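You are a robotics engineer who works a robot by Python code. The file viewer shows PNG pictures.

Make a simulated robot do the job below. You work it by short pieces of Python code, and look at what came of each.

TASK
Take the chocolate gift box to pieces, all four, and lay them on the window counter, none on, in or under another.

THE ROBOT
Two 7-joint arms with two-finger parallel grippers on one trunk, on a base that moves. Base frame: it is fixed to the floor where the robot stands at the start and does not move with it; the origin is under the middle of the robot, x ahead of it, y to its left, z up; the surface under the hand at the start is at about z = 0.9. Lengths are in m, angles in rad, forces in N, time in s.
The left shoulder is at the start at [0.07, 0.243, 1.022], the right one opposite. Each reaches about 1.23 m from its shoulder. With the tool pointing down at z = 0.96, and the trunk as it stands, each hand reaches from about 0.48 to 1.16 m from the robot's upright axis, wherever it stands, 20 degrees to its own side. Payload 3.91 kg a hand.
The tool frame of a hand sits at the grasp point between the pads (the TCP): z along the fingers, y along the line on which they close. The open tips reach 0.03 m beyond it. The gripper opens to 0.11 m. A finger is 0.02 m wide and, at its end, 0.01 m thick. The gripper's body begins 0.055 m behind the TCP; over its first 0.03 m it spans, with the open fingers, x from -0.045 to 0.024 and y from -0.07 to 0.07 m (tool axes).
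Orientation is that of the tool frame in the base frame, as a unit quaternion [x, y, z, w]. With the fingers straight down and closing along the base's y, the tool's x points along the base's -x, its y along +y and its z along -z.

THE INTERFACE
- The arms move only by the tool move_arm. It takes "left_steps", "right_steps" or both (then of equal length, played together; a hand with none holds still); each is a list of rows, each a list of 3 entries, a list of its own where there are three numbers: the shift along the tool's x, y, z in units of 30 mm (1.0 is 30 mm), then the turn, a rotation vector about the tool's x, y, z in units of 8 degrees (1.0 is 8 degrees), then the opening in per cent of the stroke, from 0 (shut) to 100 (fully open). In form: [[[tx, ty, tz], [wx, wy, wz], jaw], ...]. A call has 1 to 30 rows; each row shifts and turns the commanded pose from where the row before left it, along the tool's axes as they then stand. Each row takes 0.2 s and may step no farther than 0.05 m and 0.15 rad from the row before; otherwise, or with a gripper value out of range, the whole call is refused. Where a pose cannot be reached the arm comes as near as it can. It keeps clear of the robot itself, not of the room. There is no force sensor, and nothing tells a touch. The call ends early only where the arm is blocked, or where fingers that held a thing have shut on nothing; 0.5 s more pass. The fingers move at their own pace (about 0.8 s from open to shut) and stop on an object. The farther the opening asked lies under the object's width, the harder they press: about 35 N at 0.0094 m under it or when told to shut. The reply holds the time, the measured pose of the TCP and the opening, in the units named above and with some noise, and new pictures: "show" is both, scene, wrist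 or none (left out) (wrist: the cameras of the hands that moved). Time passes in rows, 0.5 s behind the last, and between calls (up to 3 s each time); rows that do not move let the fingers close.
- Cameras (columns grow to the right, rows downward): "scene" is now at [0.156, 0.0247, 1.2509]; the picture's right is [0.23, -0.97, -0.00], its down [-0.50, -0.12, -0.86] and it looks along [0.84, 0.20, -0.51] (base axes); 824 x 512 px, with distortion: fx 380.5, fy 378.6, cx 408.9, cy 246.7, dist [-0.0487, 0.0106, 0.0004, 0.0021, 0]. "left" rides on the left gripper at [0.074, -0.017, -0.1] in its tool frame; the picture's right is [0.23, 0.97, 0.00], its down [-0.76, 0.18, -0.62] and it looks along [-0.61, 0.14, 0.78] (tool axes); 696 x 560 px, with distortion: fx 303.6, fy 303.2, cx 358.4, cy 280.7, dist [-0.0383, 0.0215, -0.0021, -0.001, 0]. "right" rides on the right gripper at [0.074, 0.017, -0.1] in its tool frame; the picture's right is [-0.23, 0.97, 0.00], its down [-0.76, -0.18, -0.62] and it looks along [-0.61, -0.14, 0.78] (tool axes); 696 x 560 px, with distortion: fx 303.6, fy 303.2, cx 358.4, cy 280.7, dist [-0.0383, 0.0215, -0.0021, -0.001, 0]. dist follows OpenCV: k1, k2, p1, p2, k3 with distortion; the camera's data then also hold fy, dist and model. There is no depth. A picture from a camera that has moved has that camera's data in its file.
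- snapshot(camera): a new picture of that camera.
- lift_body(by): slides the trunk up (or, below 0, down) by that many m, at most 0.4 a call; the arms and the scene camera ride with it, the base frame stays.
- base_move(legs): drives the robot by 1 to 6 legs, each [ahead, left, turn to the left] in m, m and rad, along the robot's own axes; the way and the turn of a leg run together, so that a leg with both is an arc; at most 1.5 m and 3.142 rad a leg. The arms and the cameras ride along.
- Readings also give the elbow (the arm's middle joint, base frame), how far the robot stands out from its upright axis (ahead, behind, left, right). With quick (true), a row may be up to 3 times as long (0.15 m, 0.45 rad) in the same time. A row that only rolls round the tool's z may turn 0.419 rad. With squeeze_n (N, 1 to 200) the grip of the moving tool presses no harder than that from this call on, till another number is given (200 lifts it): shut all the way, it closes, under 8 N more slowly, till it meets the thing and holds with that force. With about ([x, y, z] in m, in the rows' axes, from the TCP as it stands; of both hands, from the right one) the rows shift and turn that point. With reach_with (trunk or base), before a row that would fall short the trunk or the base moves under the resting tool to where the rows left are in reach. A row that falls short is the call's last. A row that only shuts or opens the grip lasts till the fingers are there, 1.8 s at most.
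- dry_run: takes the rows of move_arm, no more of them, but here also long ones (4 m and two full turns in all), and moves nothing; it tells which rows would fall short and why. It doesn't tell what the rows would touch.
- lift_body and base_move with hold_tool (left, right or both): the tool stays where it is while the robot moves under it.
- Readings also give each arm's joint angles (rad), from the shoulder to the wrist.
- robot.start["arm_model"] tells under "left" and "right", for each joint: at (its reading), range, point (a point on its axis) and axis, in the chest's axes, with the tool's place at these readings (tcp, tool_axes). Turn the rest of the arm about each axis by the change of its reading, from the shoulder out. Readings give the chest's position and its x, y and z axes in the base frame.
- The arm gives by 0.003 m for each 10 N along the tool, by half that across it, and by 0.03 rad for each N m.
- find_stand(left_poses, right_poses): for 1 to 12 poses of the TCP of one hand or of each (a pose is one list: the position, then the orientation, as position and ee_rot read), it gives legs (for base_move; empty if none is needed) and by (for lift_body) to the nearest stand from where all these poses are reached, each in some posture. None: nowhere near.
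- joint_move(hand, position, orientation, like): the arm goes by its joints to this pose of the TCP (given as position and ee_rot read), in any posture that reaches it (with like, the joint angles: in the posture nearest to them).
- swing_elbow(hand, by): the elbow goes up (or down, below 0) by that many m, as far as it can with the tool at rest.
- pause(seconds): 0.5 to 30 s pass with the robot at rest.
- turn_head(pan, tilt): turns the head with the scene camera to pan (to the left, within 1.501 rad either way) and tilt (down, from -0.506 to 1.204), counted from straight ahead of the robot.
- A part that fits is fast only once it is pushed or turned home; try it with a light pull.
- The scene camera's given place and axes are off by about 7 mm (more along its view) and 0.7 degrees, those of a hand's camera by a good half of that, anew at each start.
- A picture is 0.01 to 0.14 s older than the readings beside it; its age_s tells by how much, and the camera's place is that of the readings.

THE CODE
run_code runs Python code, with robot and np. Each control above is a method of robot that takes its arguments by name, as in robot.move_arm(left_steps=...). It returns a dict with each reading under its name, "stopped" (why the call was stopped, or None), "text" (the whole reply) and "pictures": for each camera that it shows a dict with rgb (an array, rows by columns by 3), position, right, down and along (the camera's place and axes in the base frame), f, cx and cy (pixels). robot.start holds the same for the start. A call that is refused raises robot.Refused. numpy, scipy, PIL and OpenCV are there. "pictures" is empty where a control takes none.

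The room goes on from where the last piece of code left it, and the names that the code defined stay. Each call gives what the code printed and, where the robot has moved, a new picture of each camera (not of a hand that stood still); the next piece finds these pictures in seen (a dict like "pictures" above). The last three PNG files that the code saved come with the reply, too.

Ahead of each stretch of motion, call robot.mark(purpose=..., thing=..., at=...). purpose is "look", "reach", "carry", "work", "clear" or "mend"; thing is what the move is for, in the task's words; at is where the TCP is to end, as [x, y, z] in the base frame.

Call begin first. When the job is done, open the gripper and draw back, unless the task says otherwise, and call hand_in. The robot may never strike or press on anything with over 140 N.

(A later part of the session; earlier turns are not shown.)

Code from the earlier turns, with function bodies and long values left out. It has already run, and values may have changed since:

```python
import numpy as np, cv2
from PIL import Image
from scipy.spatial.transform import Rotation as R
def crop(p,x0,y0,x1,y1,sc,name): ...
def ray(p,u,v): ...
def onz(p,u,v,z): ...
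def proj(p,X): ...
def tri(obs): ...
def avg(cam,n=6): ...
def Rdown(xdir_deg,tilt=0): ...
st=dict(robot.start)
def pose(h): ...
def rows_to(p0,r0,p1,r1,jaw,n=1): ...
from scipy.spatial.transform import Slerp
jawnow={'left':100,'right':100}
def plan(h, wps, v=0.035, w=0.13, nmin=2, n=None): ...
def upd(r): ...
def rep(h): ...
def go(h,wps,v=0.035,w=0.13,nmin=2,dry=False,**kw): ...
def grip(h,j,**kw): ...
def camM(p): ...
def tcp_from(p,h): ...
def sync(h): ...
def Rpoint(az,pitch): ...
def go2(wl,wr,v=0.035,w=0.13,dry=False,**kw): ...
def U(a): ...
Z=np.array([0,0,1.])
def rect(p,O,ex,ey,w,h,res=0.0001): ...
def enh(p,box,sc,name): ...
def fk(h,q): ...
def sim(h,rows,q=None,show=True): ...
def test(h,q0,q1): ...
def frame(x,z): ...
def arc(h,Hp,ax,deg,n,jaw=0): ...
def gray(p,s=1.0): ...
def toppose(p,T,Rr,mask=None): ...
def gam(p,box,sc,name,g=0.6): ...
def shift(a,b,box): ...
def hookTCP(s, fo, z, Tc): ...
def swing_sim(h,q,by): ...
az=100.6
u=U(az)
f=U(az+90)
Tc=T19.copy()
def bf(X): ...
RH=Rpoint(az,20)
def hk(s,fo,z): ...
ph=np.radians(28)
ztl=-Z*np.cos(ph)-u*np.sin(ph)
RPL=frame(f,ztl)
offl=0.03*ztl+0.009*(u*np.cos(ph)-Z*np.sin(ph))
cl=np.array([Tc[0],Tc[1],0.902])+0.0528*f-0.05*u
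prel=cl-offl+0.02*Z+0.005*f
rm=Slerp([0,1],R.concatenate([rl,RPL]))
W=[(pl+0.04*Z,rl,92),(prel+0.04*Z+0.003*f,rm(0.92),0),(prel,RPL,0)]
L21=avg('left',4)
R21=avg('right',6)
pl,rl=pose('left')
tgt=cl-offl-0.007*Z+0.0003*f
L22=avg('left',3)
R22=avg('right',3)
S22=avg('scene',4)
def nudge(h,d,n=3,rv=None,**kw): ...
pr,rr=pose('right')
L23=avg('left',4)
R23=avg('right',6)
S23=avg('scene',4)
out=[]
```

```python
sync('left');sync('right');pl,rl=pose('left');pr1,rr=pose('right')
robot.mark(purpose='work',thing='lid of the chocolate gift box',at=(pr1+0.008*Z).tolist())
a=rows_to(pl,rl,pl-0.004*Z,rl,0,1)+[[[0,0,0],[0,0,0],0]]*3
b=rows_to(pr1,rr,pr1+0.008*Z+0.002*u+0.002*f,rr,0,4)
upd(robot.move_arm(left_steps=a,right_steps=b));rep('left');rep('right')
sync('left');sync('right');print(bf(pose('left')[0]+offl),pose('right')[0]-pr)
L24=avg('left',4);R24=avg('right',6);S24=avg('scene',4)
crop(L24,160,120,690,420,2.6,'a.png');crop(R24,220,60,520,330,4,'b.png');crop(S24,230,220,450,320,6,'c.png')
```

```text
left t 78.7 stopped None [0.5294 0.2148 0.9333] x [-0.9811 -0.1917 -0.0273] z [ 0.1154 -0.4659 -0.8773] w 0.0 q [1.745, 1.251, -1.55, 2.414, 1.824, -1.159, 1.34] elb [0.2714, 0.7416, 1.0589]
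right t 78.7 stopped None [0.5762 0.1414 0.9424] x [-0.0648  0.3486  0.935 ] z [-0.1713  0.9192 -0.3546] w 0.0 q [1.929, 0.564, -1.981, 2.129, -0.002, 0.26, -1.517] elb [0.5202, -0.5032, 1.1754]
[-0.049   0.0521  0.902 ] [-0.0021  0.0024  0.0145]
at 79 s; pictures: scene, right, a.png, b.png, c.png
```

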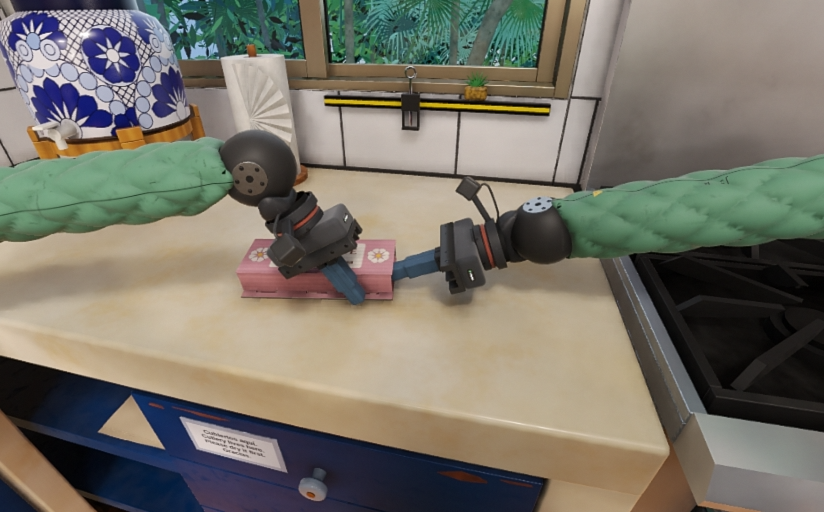

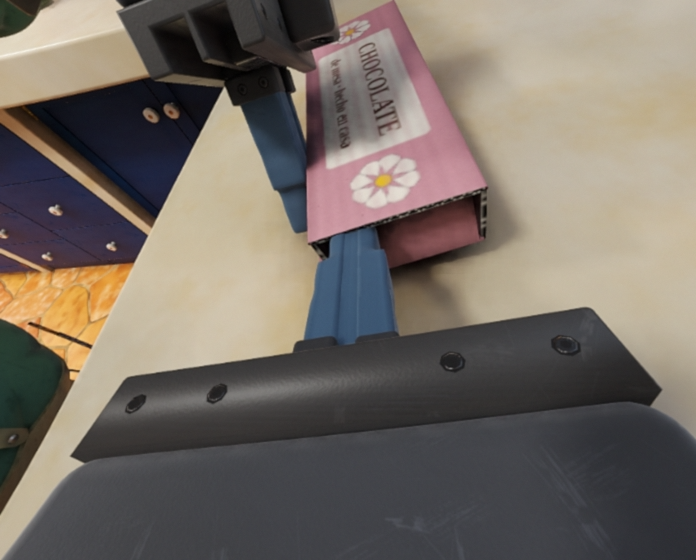

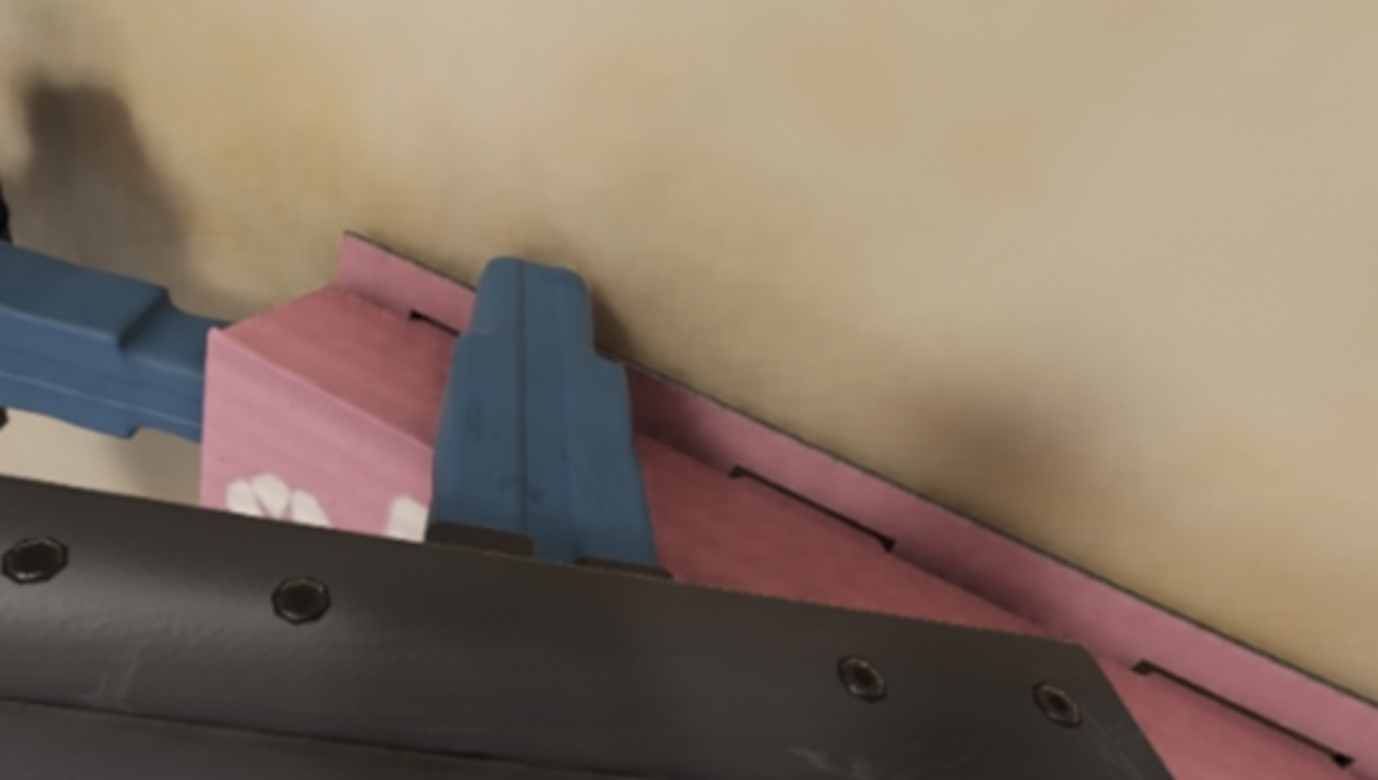

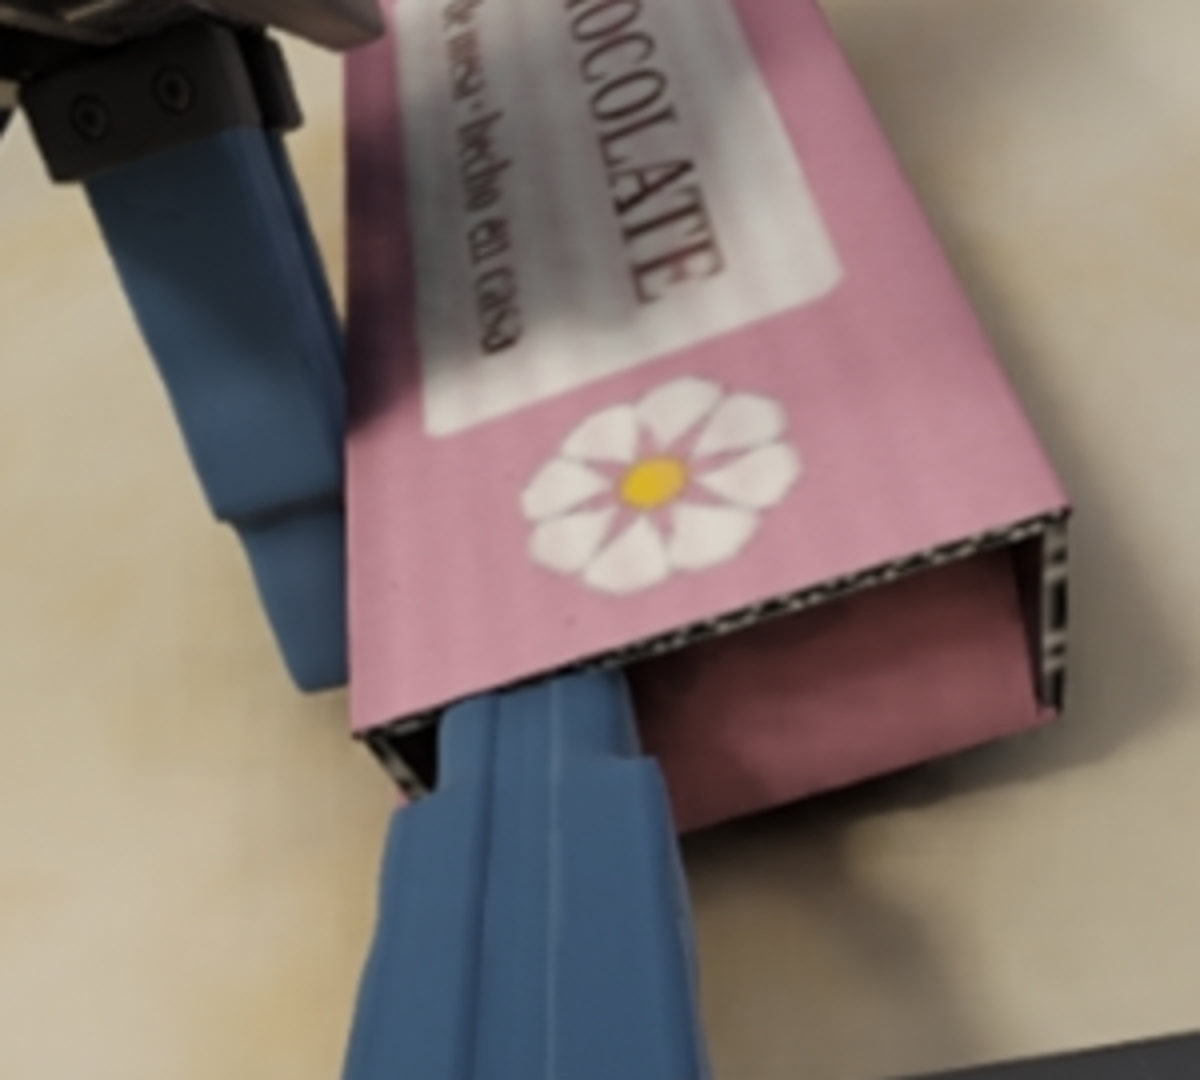

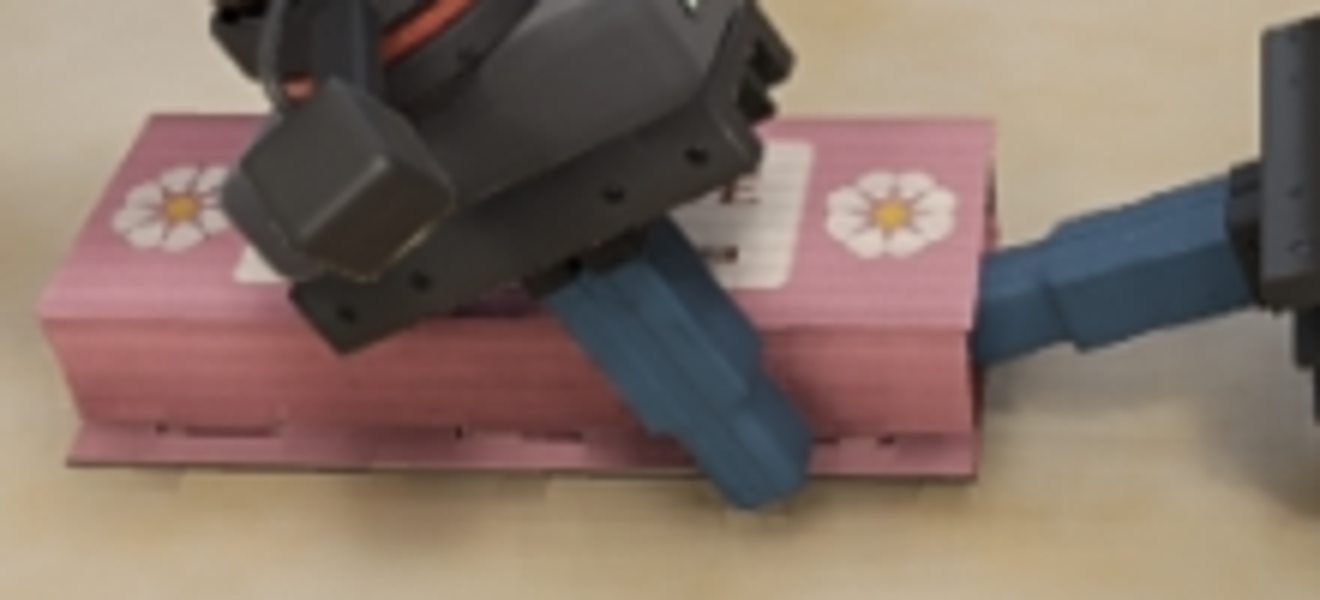

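```python
robot.mark(purpose='mend',thing='lid of the chocolate gift box',at=(pr-0.025*u+0.015*Z).tolist())
pc=pr+0.020*Z+0.004*u+0.002*f
st['right_position']=pc;st['right_ee_rot']=RH.as_quat()
RC=RH*R.from_rotvec([0,0,-np.radians(30)]);print(RC.as_matrix().T)
Aloc=np.array([0.01,-0.028,0.015]);Bloc=np.array([-0.01,0.028,0.03])
def BX(s,fo,z): return np.array([Tc[0],Tc[1],z])+s*u+fo*f
pin=BX(-0.1062,0.023,0.933)-RC.apply(Aloc)
print('B',bf(pin+RC.apply(Bloc)),'Alow',bf(pin+RC.apply([-0.01,-0.038,0.03])),'rail',bf(pin+RC.apply([-0.024,-0.075,-0.055])),'sidebox',bf(pin+RC.apply([-0.047,-0.025,-0.075])))
W=[(pr+0.001*Z,RH,0),(pr-0.021*u+0.004*Z,RH,0),(pin-0.026*u+0.002*Z,RC,51)]
go('right',W,v=0.012,dry=True);sim('right',plan('right',W))
go('right',W,v=0.012,w=0.11)
L25=avg('left',4);R25=avg('right',6);S25=avg('scene',4)
crop(L25,0,90,530,390,2.6,'a.png');crop(R25,220,60,520,330,4,'b.png');crop(S25,230,200,520,330,4.5,'c.png')
```

```text
[[-0.546   0.1992  0.8138]
 [ 0.8198  0.3274  0.4698]
 [-0.1729  0.9237 -0.342 ]]
B [-0.0885 -0.0355  0.9379] Alow [-0.0997  0.0217  0.9069] rail [-0.1901  0.0467  0.9072] sidebox [-0.2071 -0.0081  0.9188]
9 every row is in reach
right pred q [ 1.8465  0.6116 -1.9056  2.0774 -0.244   0.3388 -1.8451] elbow [ 0.5181 -0.5249  1.1358] min z 1.135784125278903
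right t 81.1 stopped None [0.6065 0.1242 0.9449] x [-0.5427  0.2005  0.8156] z [-0.1714  0.9242 -0.3413] w 0.0566 q [1.834, 0.616, -1.887, 2.077, -0.244, 0.342, -1.841] elb [0.5198, -0.5267, 1.1294]
at 81 s; pictures: scene, right, a.png, b.png, c.png
```

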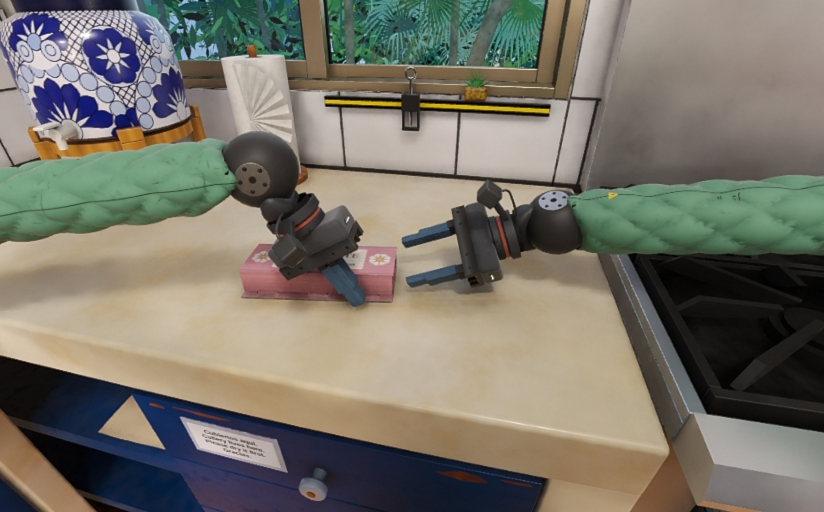

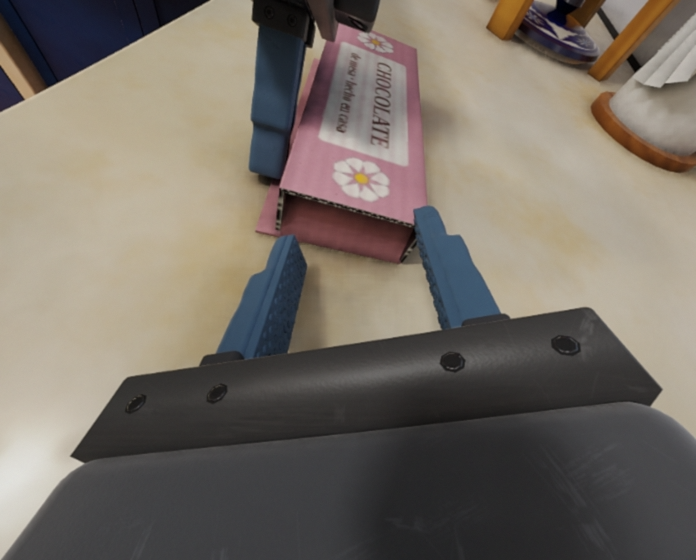

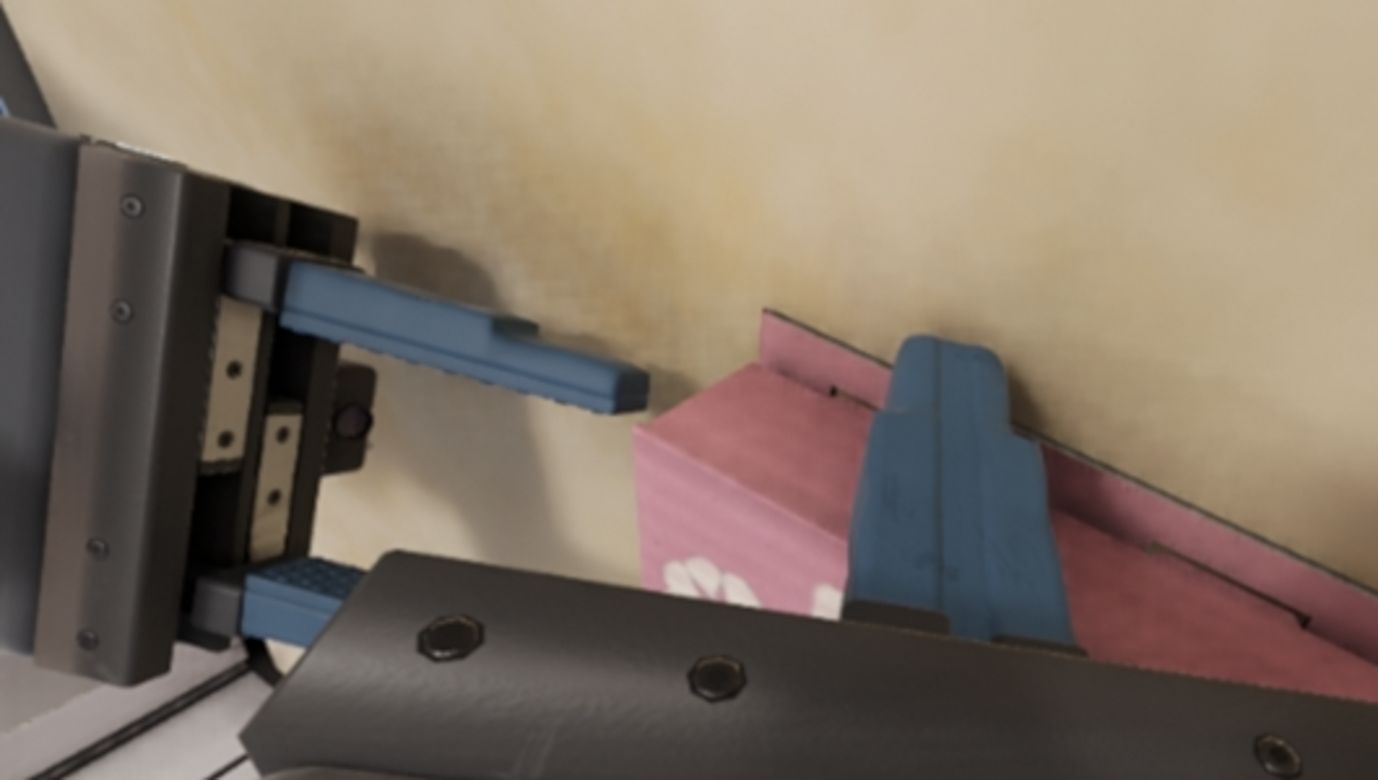

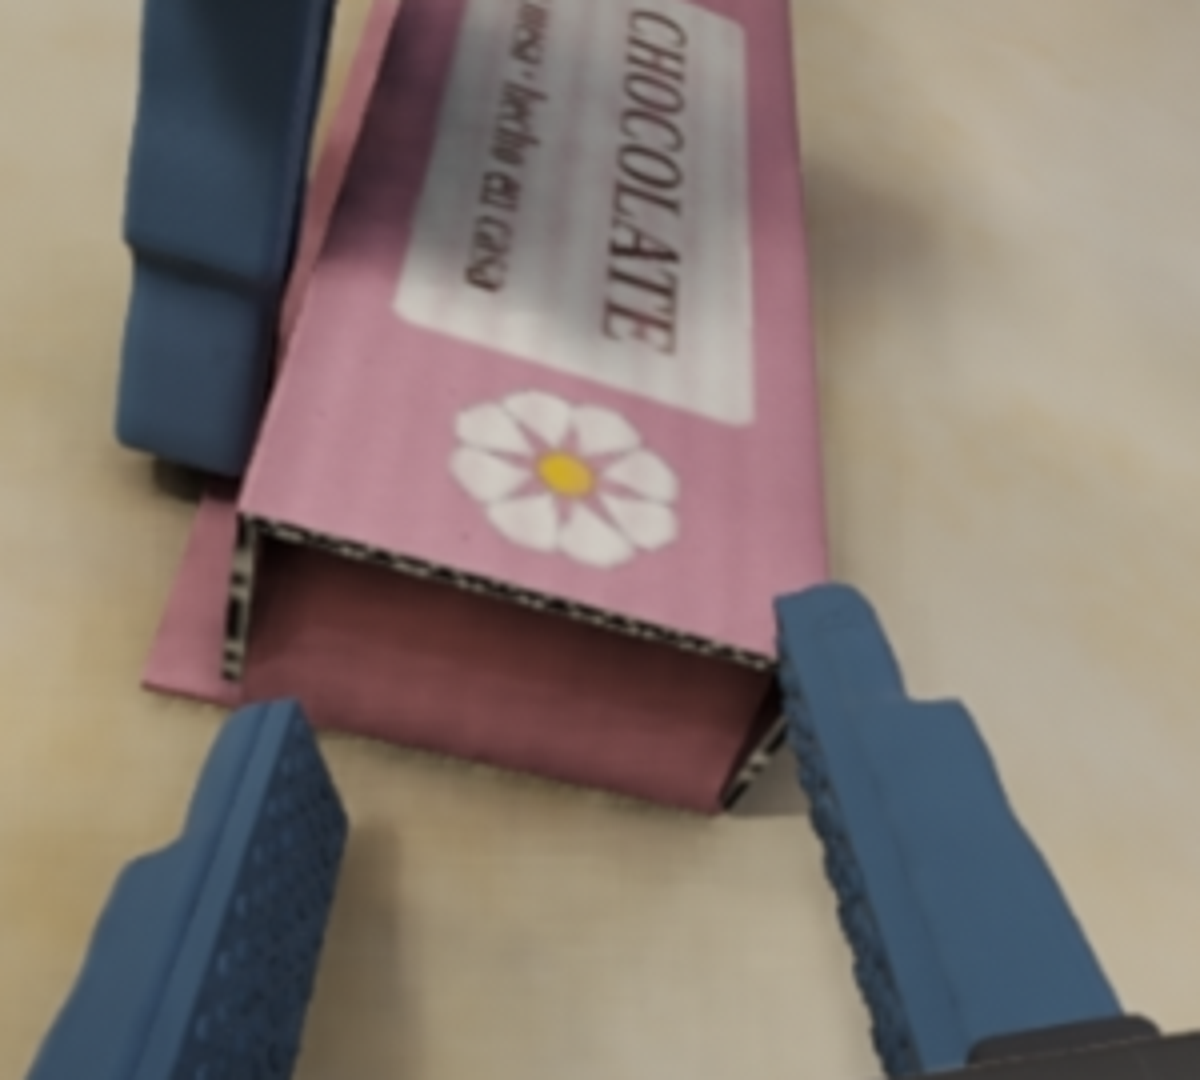

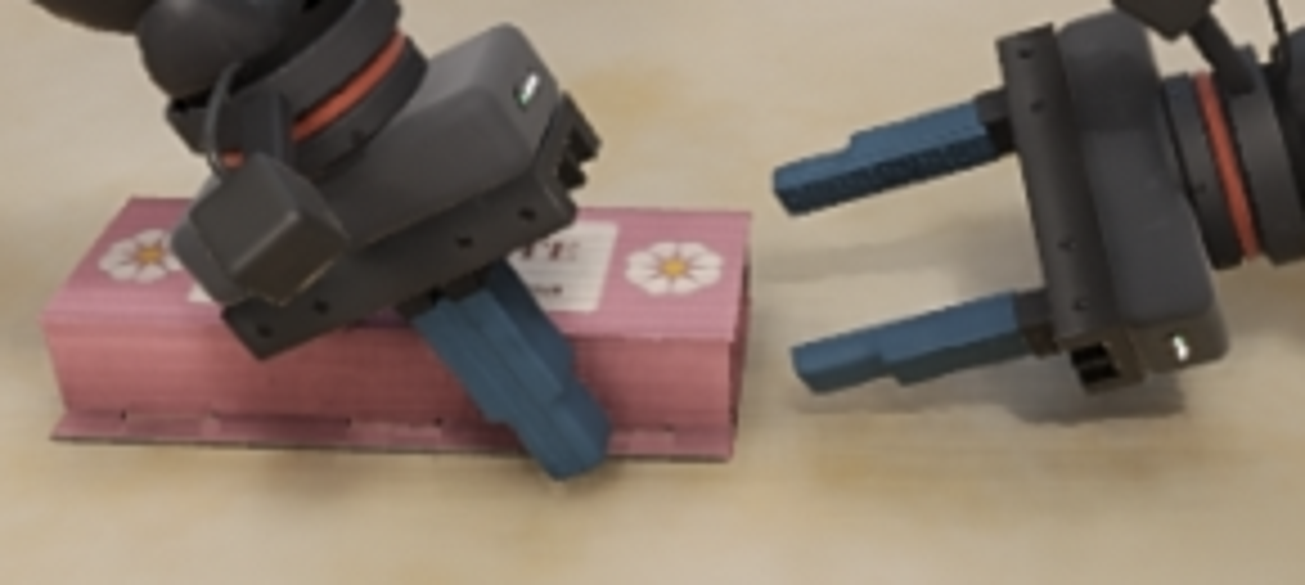

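```python
sync('right');sync('left');p,r=pose('right')
TF=bf(onz(R25,220+238/4-.5,60+512/4-.5,0.937));print('TF',TF,'flange',bf(onz(R25,220+142/4-.5,60+685/4-.5,0.902)),'BB',bf(onz(R25,220+730/4-.5,60+812/4-.5,0.901)))
print('A',bf(p+r.apply(Aloc)),'B',bf(p+r.apply(Bloc)),'left',bf(pose('left')[0]+offl))
pin=BX(TF[0]+0.001,TF[1]-0.016,0.9342)-RC.apply(Aloc)
assert abs(TF[0]+0.106)<0.005 and abs(TF[1]-0.04)<0.004
robot.mark(purpose='reach',thing='lid of the chocolate gift box',at=pin.tolist())
go('right',[(pin,RC,51)],v=0.008)
sync('right');p,r=pose('right');print('A',bf(p+r.apply(Aloc)),'B',bf(p+r.apply(Bloc)))
L26=avg('left',4);R26=avg('right',6);S26=avg('scene',4)
crop(L26,60,120,590,420,2.6,'a.png');crop(R26,220,60,520,330,4,'b.png');crop(S26,230,200,520,330,4.5,'c.png')
```

```text
TF [-0.1031  0.036   0.937 ] flange [-0.1054  0.0471  0.902 ] BB [-0.1009 -0.0427  0.901 ]
A [-0.133   0.0235  0.934 ] B [-0.1153 -0.035   0.9388] left [-0.0505  0.053   0.9005]
Traceback (most recent call last):
  File "code46", line 6, in <module>
    assert abs(TF[0]+0.106)<0.005 and abs(TF[1]-0.04)<0.004
           ^^^^^^^^^^^^^^^^^^^^^^^^^^^^^^^^^^^^^^^^^^^^^^^^
AssertionError
at 81 s; pictures: none, as the robot has not moved
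```

```python
print(bf(onz(L22,294,207,0.902)),bf(onz(L25,293,208.7,0.902)))
print(bf(onz(L22,247,247.8,0.937)),bf(onz(L25,243.5,253.5,0.937)))
print(bf(onz(R22,302,231,0.937)))
print(tri([(L22,247,247.8),(R22,302,231)]),tri([(L25,243.5,253.5),(R25,279,187.5)]))
print(bf(tri([(L22,247,247.8),(R22,302,231)])[0]),bf(tri([(L25,243.5,253.5),(R25,279,187.5)])[0]))
X,e=tri([(L25,612/2.6-.5,90+413/2.6-.5),(R25,220+297/4-.5,60+698/4-.5)]);print('A tip',bf(X),e,bf(p+r.apply([0.01,-0.0283,0.03])))
```

```text
[-0.1007  0.0513  0.902 ] [-0.1005  0.048   0.902 ]
[-0.1005  0.0413  0.937 ] [-0.1018  0.035   0.937 ]
[-0.1046  0.0394  0.937 ]
(array([0.5529, 0.1577, 0.9351]), [array([-0.2, -0.8]), array([ 0.7, -0.7])]) (array([0.5571, 0.1588, 0.9367]), [array([-0.2, -1.4]), array([ 1.4, -0.6])])
[-0.1025  0.0398  0.9351] [-0.1022  0.0355  0.9367]
A tip [-0.1193  0.0239  0.9257] [array([-0.1, -0.7]), array([ 0.8, -0.3])] [-0.1189  0.0238  0.9288]
at 81 s; pictures: none, as the robot has not moved
```

```python
pin=BX(-0.1025,0.020,0.936)-RC.apply(Aloc)
robot.mark(purpose='reach',thing='lid of the chocolate gift box',at=pin.tolist())
go('right',[(pin-0.02*u,RC,51),(pin,RC,51)],v=0.008)
sync('right');p,r=pose('right');print('A',bf(p+r.apply(Aloc)),'B',bf(p+r.apply(Bloc)))
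L26=avg('left',4);R26=avg('right',6);S26=avg('scene',4)
crop(L26,60,120,590,420,2.6,'a.png');crop(R26,220,60,520,330,4,'b.png');crop(S26,230,200,520,330,4.5,'c.png')
```

```text
right t 82.5 stopped None [0.6046 0.1538 0.9464] x [-0.5497  0.2009  0.8109] z [-0.1694  0.9237 -0.3437] w 0.0564 q [1.836, 0.56, -1.881, 2.058, -0.253, 0.309, -1.82] elb [0.5332, -0.4989, 1.135]
A [-0.1043  0.0187  0.936 ] B [-0.0864 -0.0397  0.9411]
at 82 s; pictures: scene, right, a.png, b.png, c.png
```

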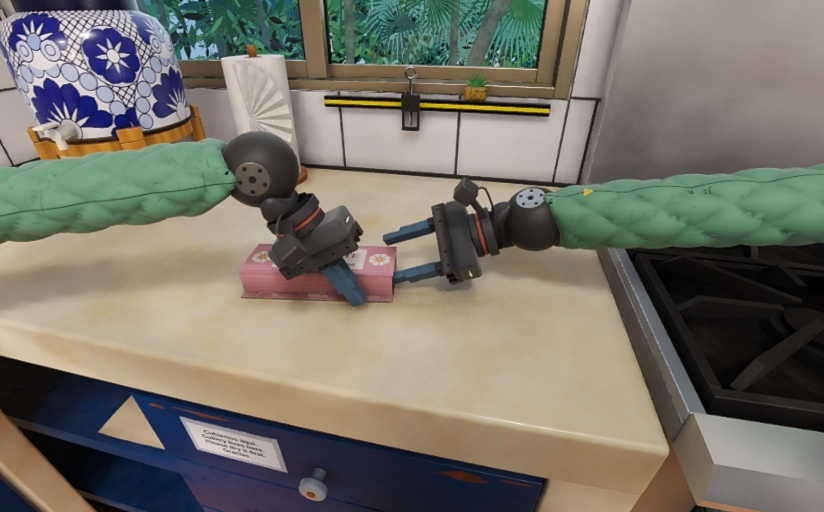

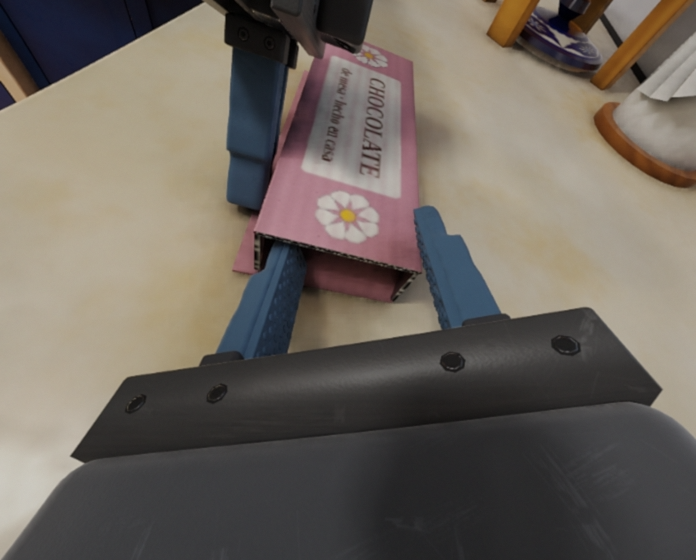

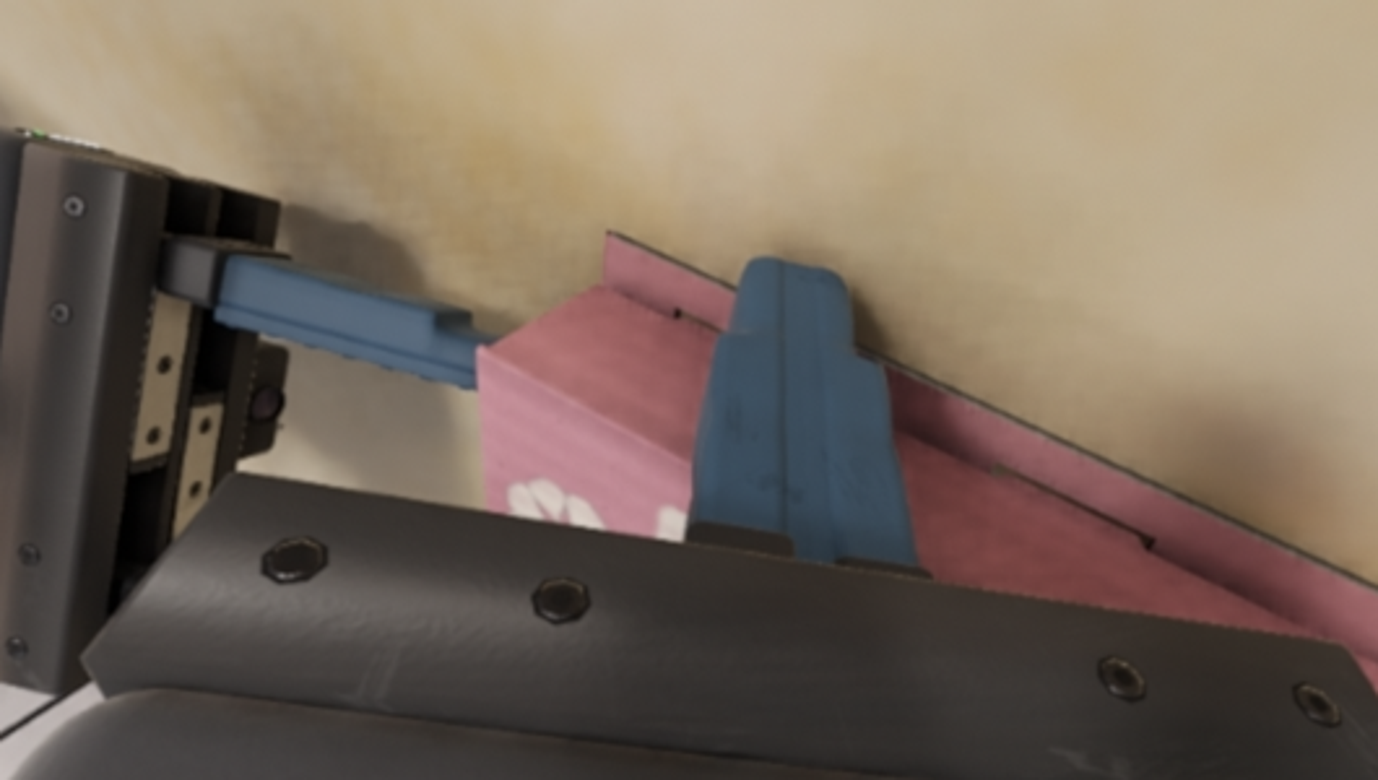

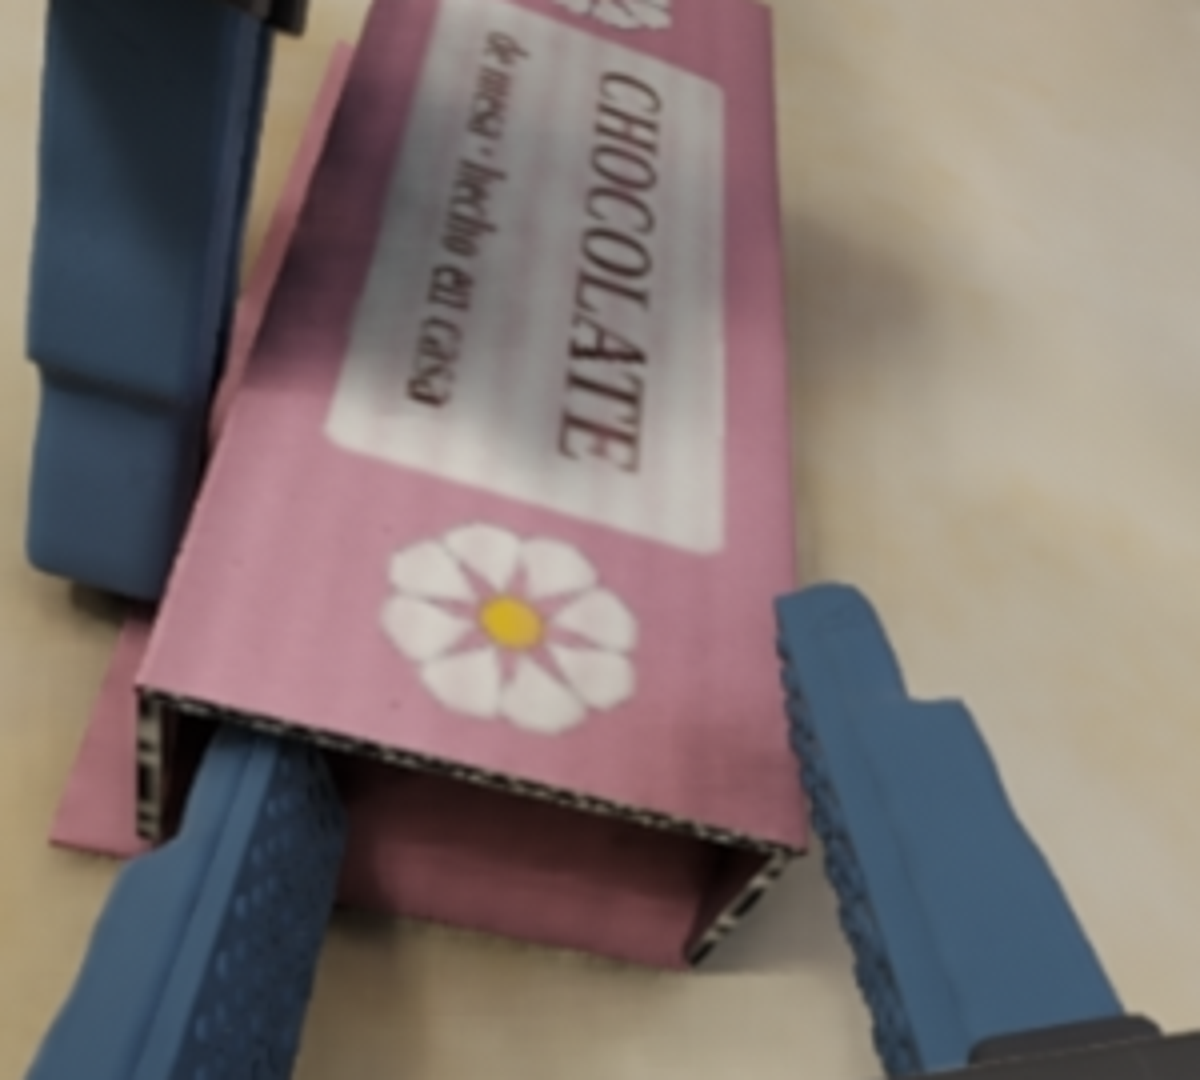

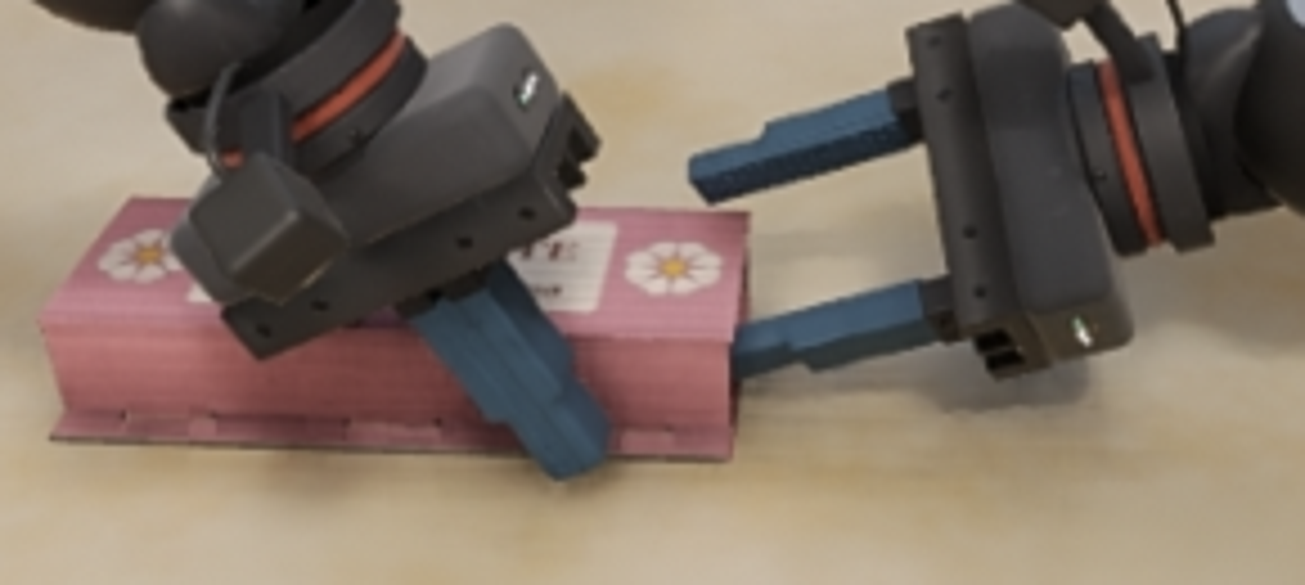

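```python
sync('left');sync('right');pl,rl=pose('left');p0,r0=pose('right');zt=r0.apply([0,0,1])
pcmd=p0+0.004*Z+0.004*f+0.001*u;rcmd=r0*R.from_rotvec([0,0,np.radians(7)])
robot.mark(purpose='work',thing='lid of the chocolate gift box',at=pcmd.tolist())
b=rows_to(p0,r0,p0+0.004*f+0.001*u,r0,48,1)+rows_to(p0+0.004*f+0.001*u,r0,pcmd,rcmd,48,4)
upd(robot.move_arm(right_steps=b,squeeze_n=200));jawnow['right']=48;rep('right')
def look(tag=''):
    global Lx,Rx,Sx
    sync('right');sync('left');p,r=pose('right')
    print('defl',pcmd-p,np.degrees((r.inv()*rcmd).as_rotvec()),'left',bf(pose('left')[0]+offl))
    Lx=avg('left',4);Rx=avg('right',6);Sx=avg('scene',4)
    crop(Lx,60,120,590,420,2.6,'a.png');crop(Rx,200,60,520,340,4,'b.png');crop(Sx,230,200,520,330,4.5,'c.png')
look()
```

```text
right t 83.8 stopped None [0.5997 0.1554 0.9517] x [-0.4412  0.2438  0.8637] z [-0.1714  0.9218 -0.3478] w 0.0524 q [1.866, 0.553, -1.902, 2.065, -0.201, 0.298, -1.726] elb [0.5342, -0.4959, 1.1503]
defl [ 0.0006 -0.0033 -0.0009] [-0.0082  0.1252 -0.3424] left [-0.0505  0.0532  0.9005]
at 84 s; pictures: scene, right, a.png, b.png, c.png
```

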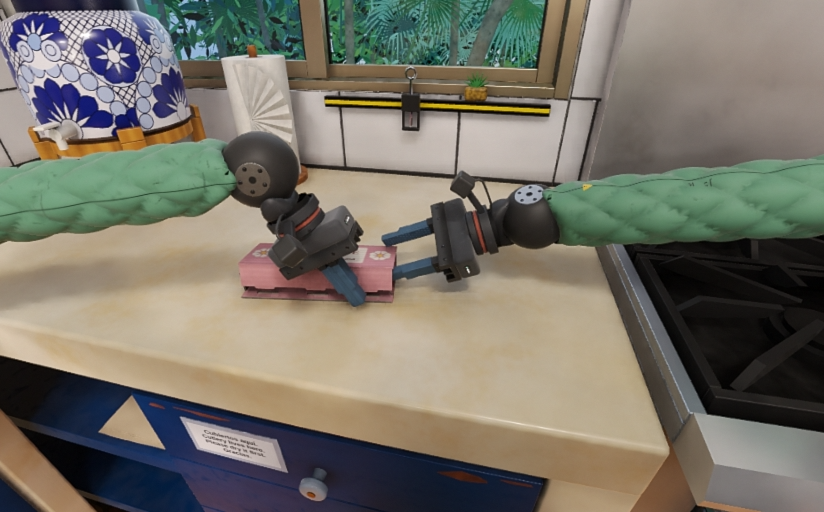

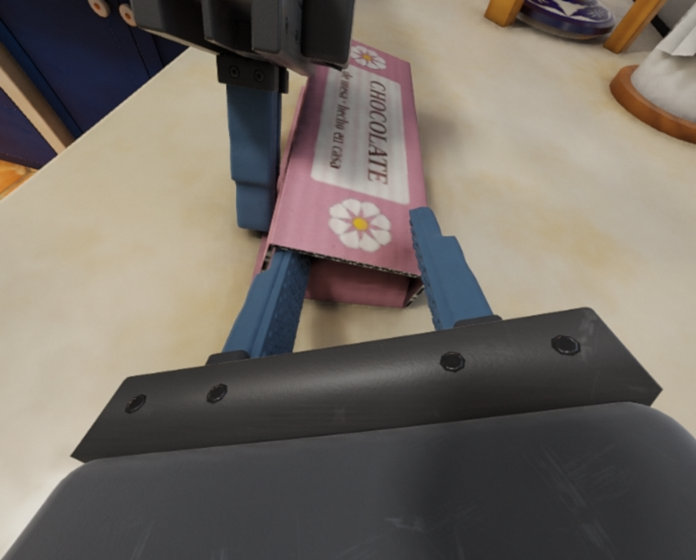

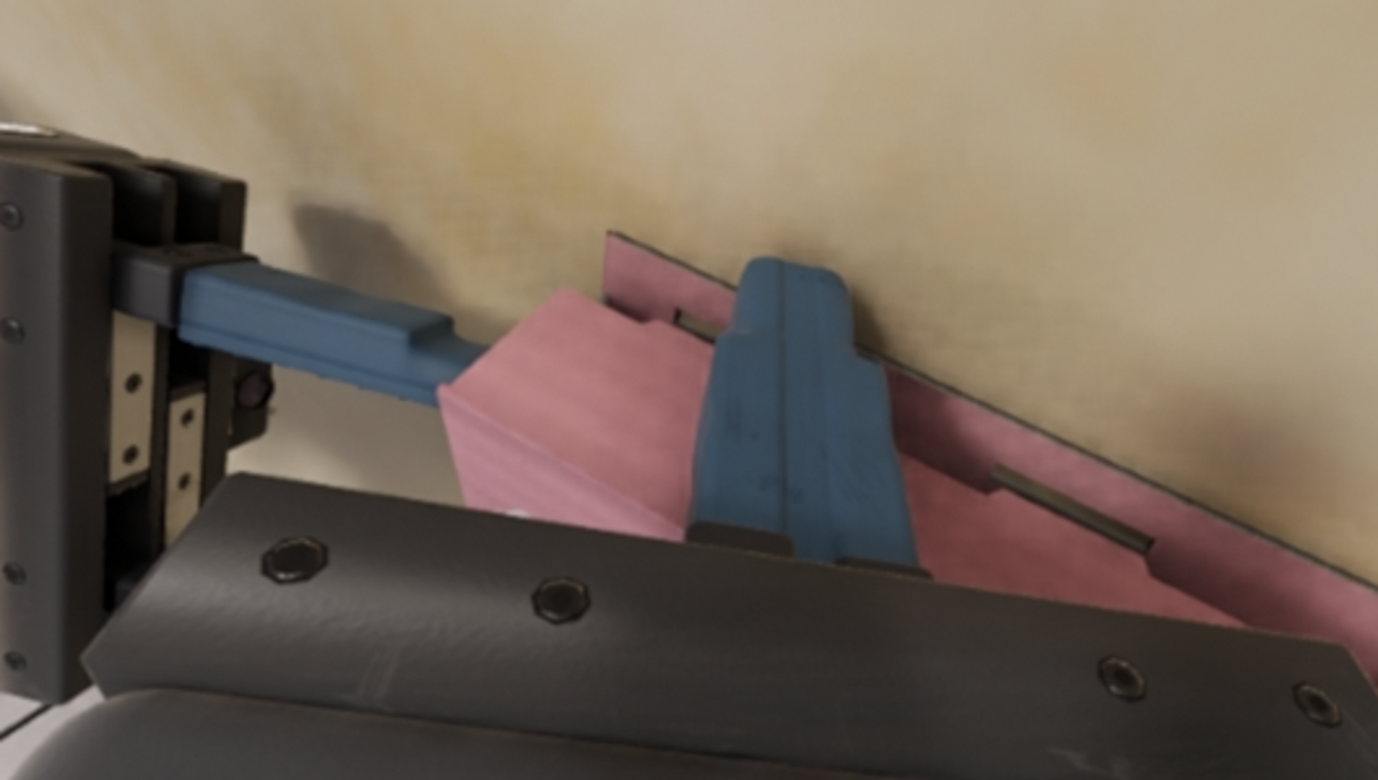

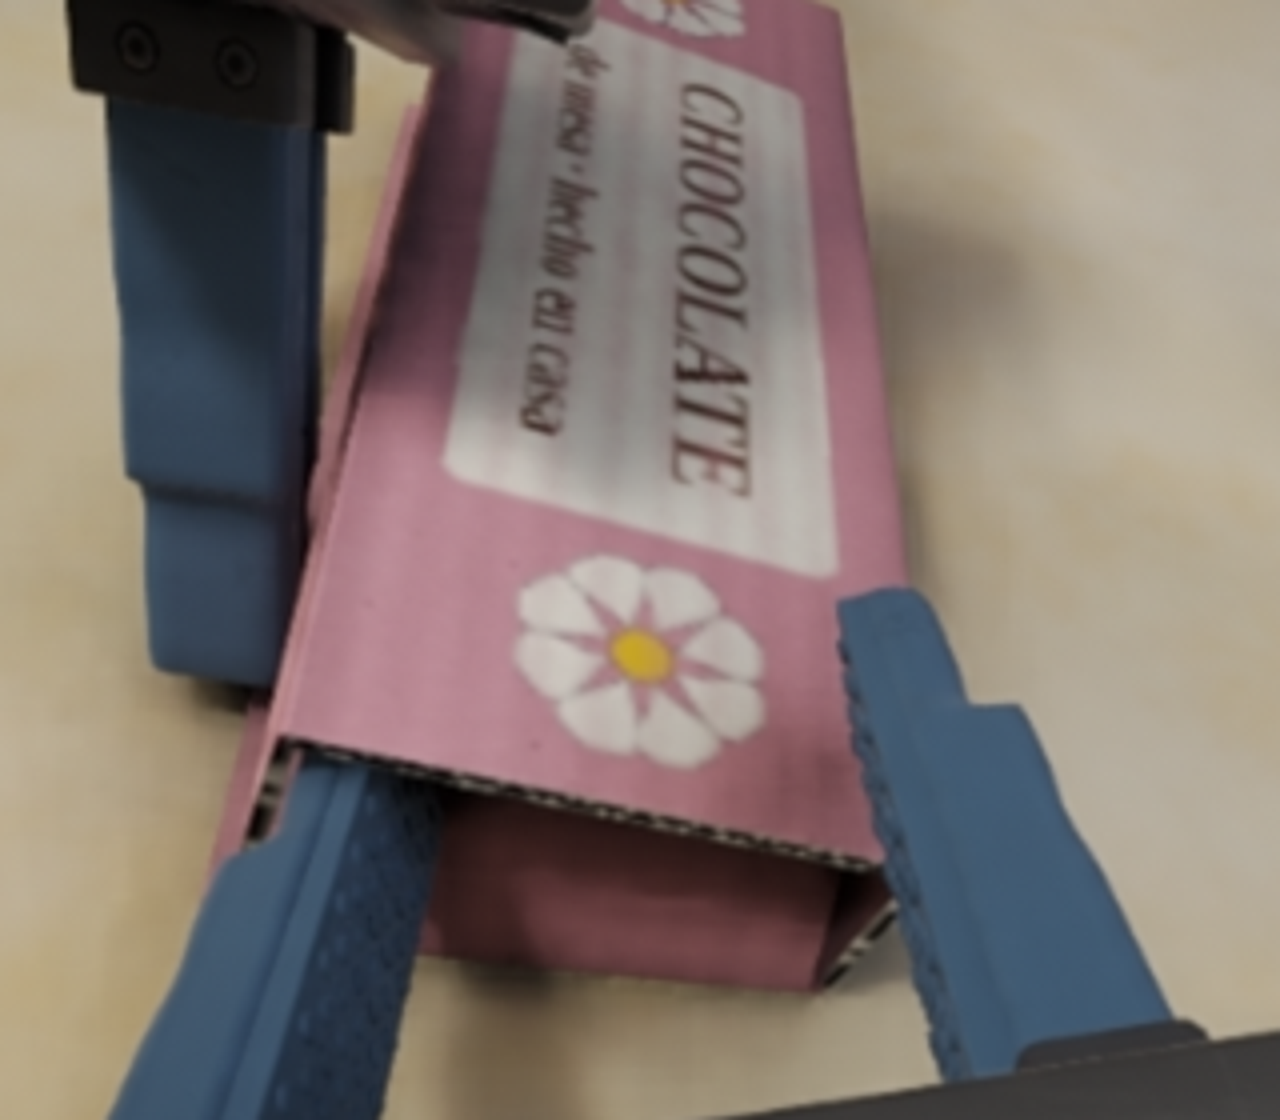

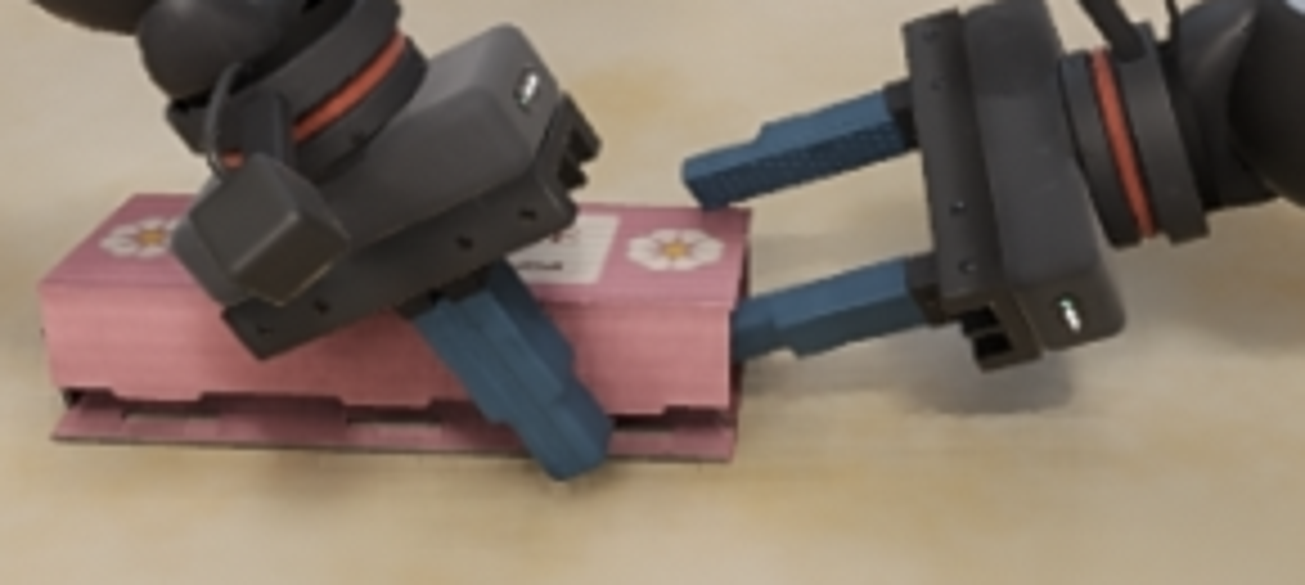

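```python
s_end=-0.1025;fB=-0.0425
def hingeT(beta): b=np.radians(beta);return BX(0,fB-0.035*np.sin(b),0.901+0.035*np.cos(b))
zz=np.linspace(-0.04,0.03,71)
def fpts(sign,w): return np.array([[x,sign*(w/2+y),z] for x in(-.01,.01) for y in(0,.009) for z in zz])
def lidpose(th,beta,roll,depth,rad,pitch=20,t=0.0015,slack=0.0025):
    Tt=hingeT(beta);a=np.radians(th);n=Z*np.cos(a)-f*np.sin(a);e=f*np.cos(a)+Z*np.sin(a)
    Rr=Rpoint(az,pitch)*R.from_rotvec([0,0,np.radians(roll)]);w=0.04;p=Tt+rad*e+s_end*u
    for k in range(60):
        A=p+Rr.apply(fpts(-1,w));p=p+u*(s_end+depth-((A-Tc)@u).max())
        A=p+Rr.apply(fpts(-1,w));B=p+Rr.apply(fpts(1,w));A=A[(A-Tc)@u>s_end];B=B[(B-Tc)@u>s_end]
        da=((A-Tt)@n).max()+t;db=((B-Tt)@n).min()-slack
        p=p-da*n+e*(rad-((A-Tt)@e).max());w=max(0.0,w-(db-da)/max(0.3,Rr.apply([0,1,0])@n)*0.7)
    return p,Rr,w
sync('right');p,r=pose('right');print('now',bf(p))
WR=[]
for th,be,ro,de,rad in [(8,0,-23,0.016,0.072),(20,0,-14,0.017,0.070),(32,1,-6,0.018,0.069),(46,5,0,0.021,0.068),(60,10,0,0.024,0.067),(75,16,0,0.026,0.066),(90,22,0,0.028,0.066)]:
    pp,Rr,w=lidpose(th,be,ro,de,rad);print(th,bf(pp),round(w,4),'rail',min((pp+Rr.apply([-0.024,y,-0.055]))[2] for y in(-.075,.075)))
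    if th>8: WR.append((pp,Rr,w/0.11*100))
sim('right',plan('right',WR,v=0.008))
ph=np.radians(8);z2=-Z*np.cos(ph)-u*np.sin(ph);Ro=R.from_rotvec(-u*np.radians(7));RPL2=Ro*frame(f,z2)
cloc=RPL.inv().apply(offl);print(cloc,RPL2.apply([0,0,1])@f)
sync('left');pl,rl=pose('left');cnow=pl+rl.apply(cloc);print(bf(cnow))
pL2=BX(-0.050,0.053,0.896)-RPL2.apply(cloc)
for pt in ([-0.024,0.072,-0.055],[-0.024,-0.072,-0.055],[-0.046,0.02,-0.07],[-0.046,-0.02,-0.07]):
    X=pL2+0.005*Z+RPL2.apply(pt);d=X-hingeT(0);print(bf(X),np.hypot(d@f,d[2]))
go('left',[(pL2,RPL2,0)],dry=True);sim('left',plan('left',[(pL2,RPL2,0)]))
```

```text
now [-0.1121 -0.0066  0.9512]
8 [-0.1143 -0.0066  0.9489] 0.0525 rail 0.919414033008523
20 [-0.1151 -0.008   0.9563] 0.0463 rail 0.9361343870117047
32 [-0.1154 -0.0105  0.964 ] 0.0397 rail 0.9529925756938663
46 [-0.1131 -0.0171  0.9726] 0.031 rail 0.9688403945017613
60 [-0.1101 -0.0262  0.9812] 0.0204 rail 0.977416518584774
75 [-0.1081 -0.04    0.9874] 0.0117 rail 0.9836446545314339
90 [-0.1061 -0.0561  0.9904] 0.004 rail 0.9866550138293543
right pred q [ 1.9469  0.4972 -1.9368  1.9436  0.0029  0.3864 -1.4566] elbow [ 0.5309 -0.4707  1.1914] min z 1.1543426006596693
[0.    0.009 0.03 ] -0.12068331933261864
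[-0.0506  0.0526  0.9005]
[0.0242 0.0384 0.9788] 0.09148103100759693
[-0.1184  0.0408  0.9987] 0.10424428299134562
[-0.0252  0.0192  1.0034] 0.09137475002097142
[-0.0648  0.0199  1.0089] 0.09596166766497262
4 every row is in reach
left pred q [ 1.8304  1.0812 -1.6094  2.4306  1.67   -1.4575  1.5324] elbow [0.3464 0.7016 1.0947] min z 1.064112332155871
at 84 s; pictures: scene
```

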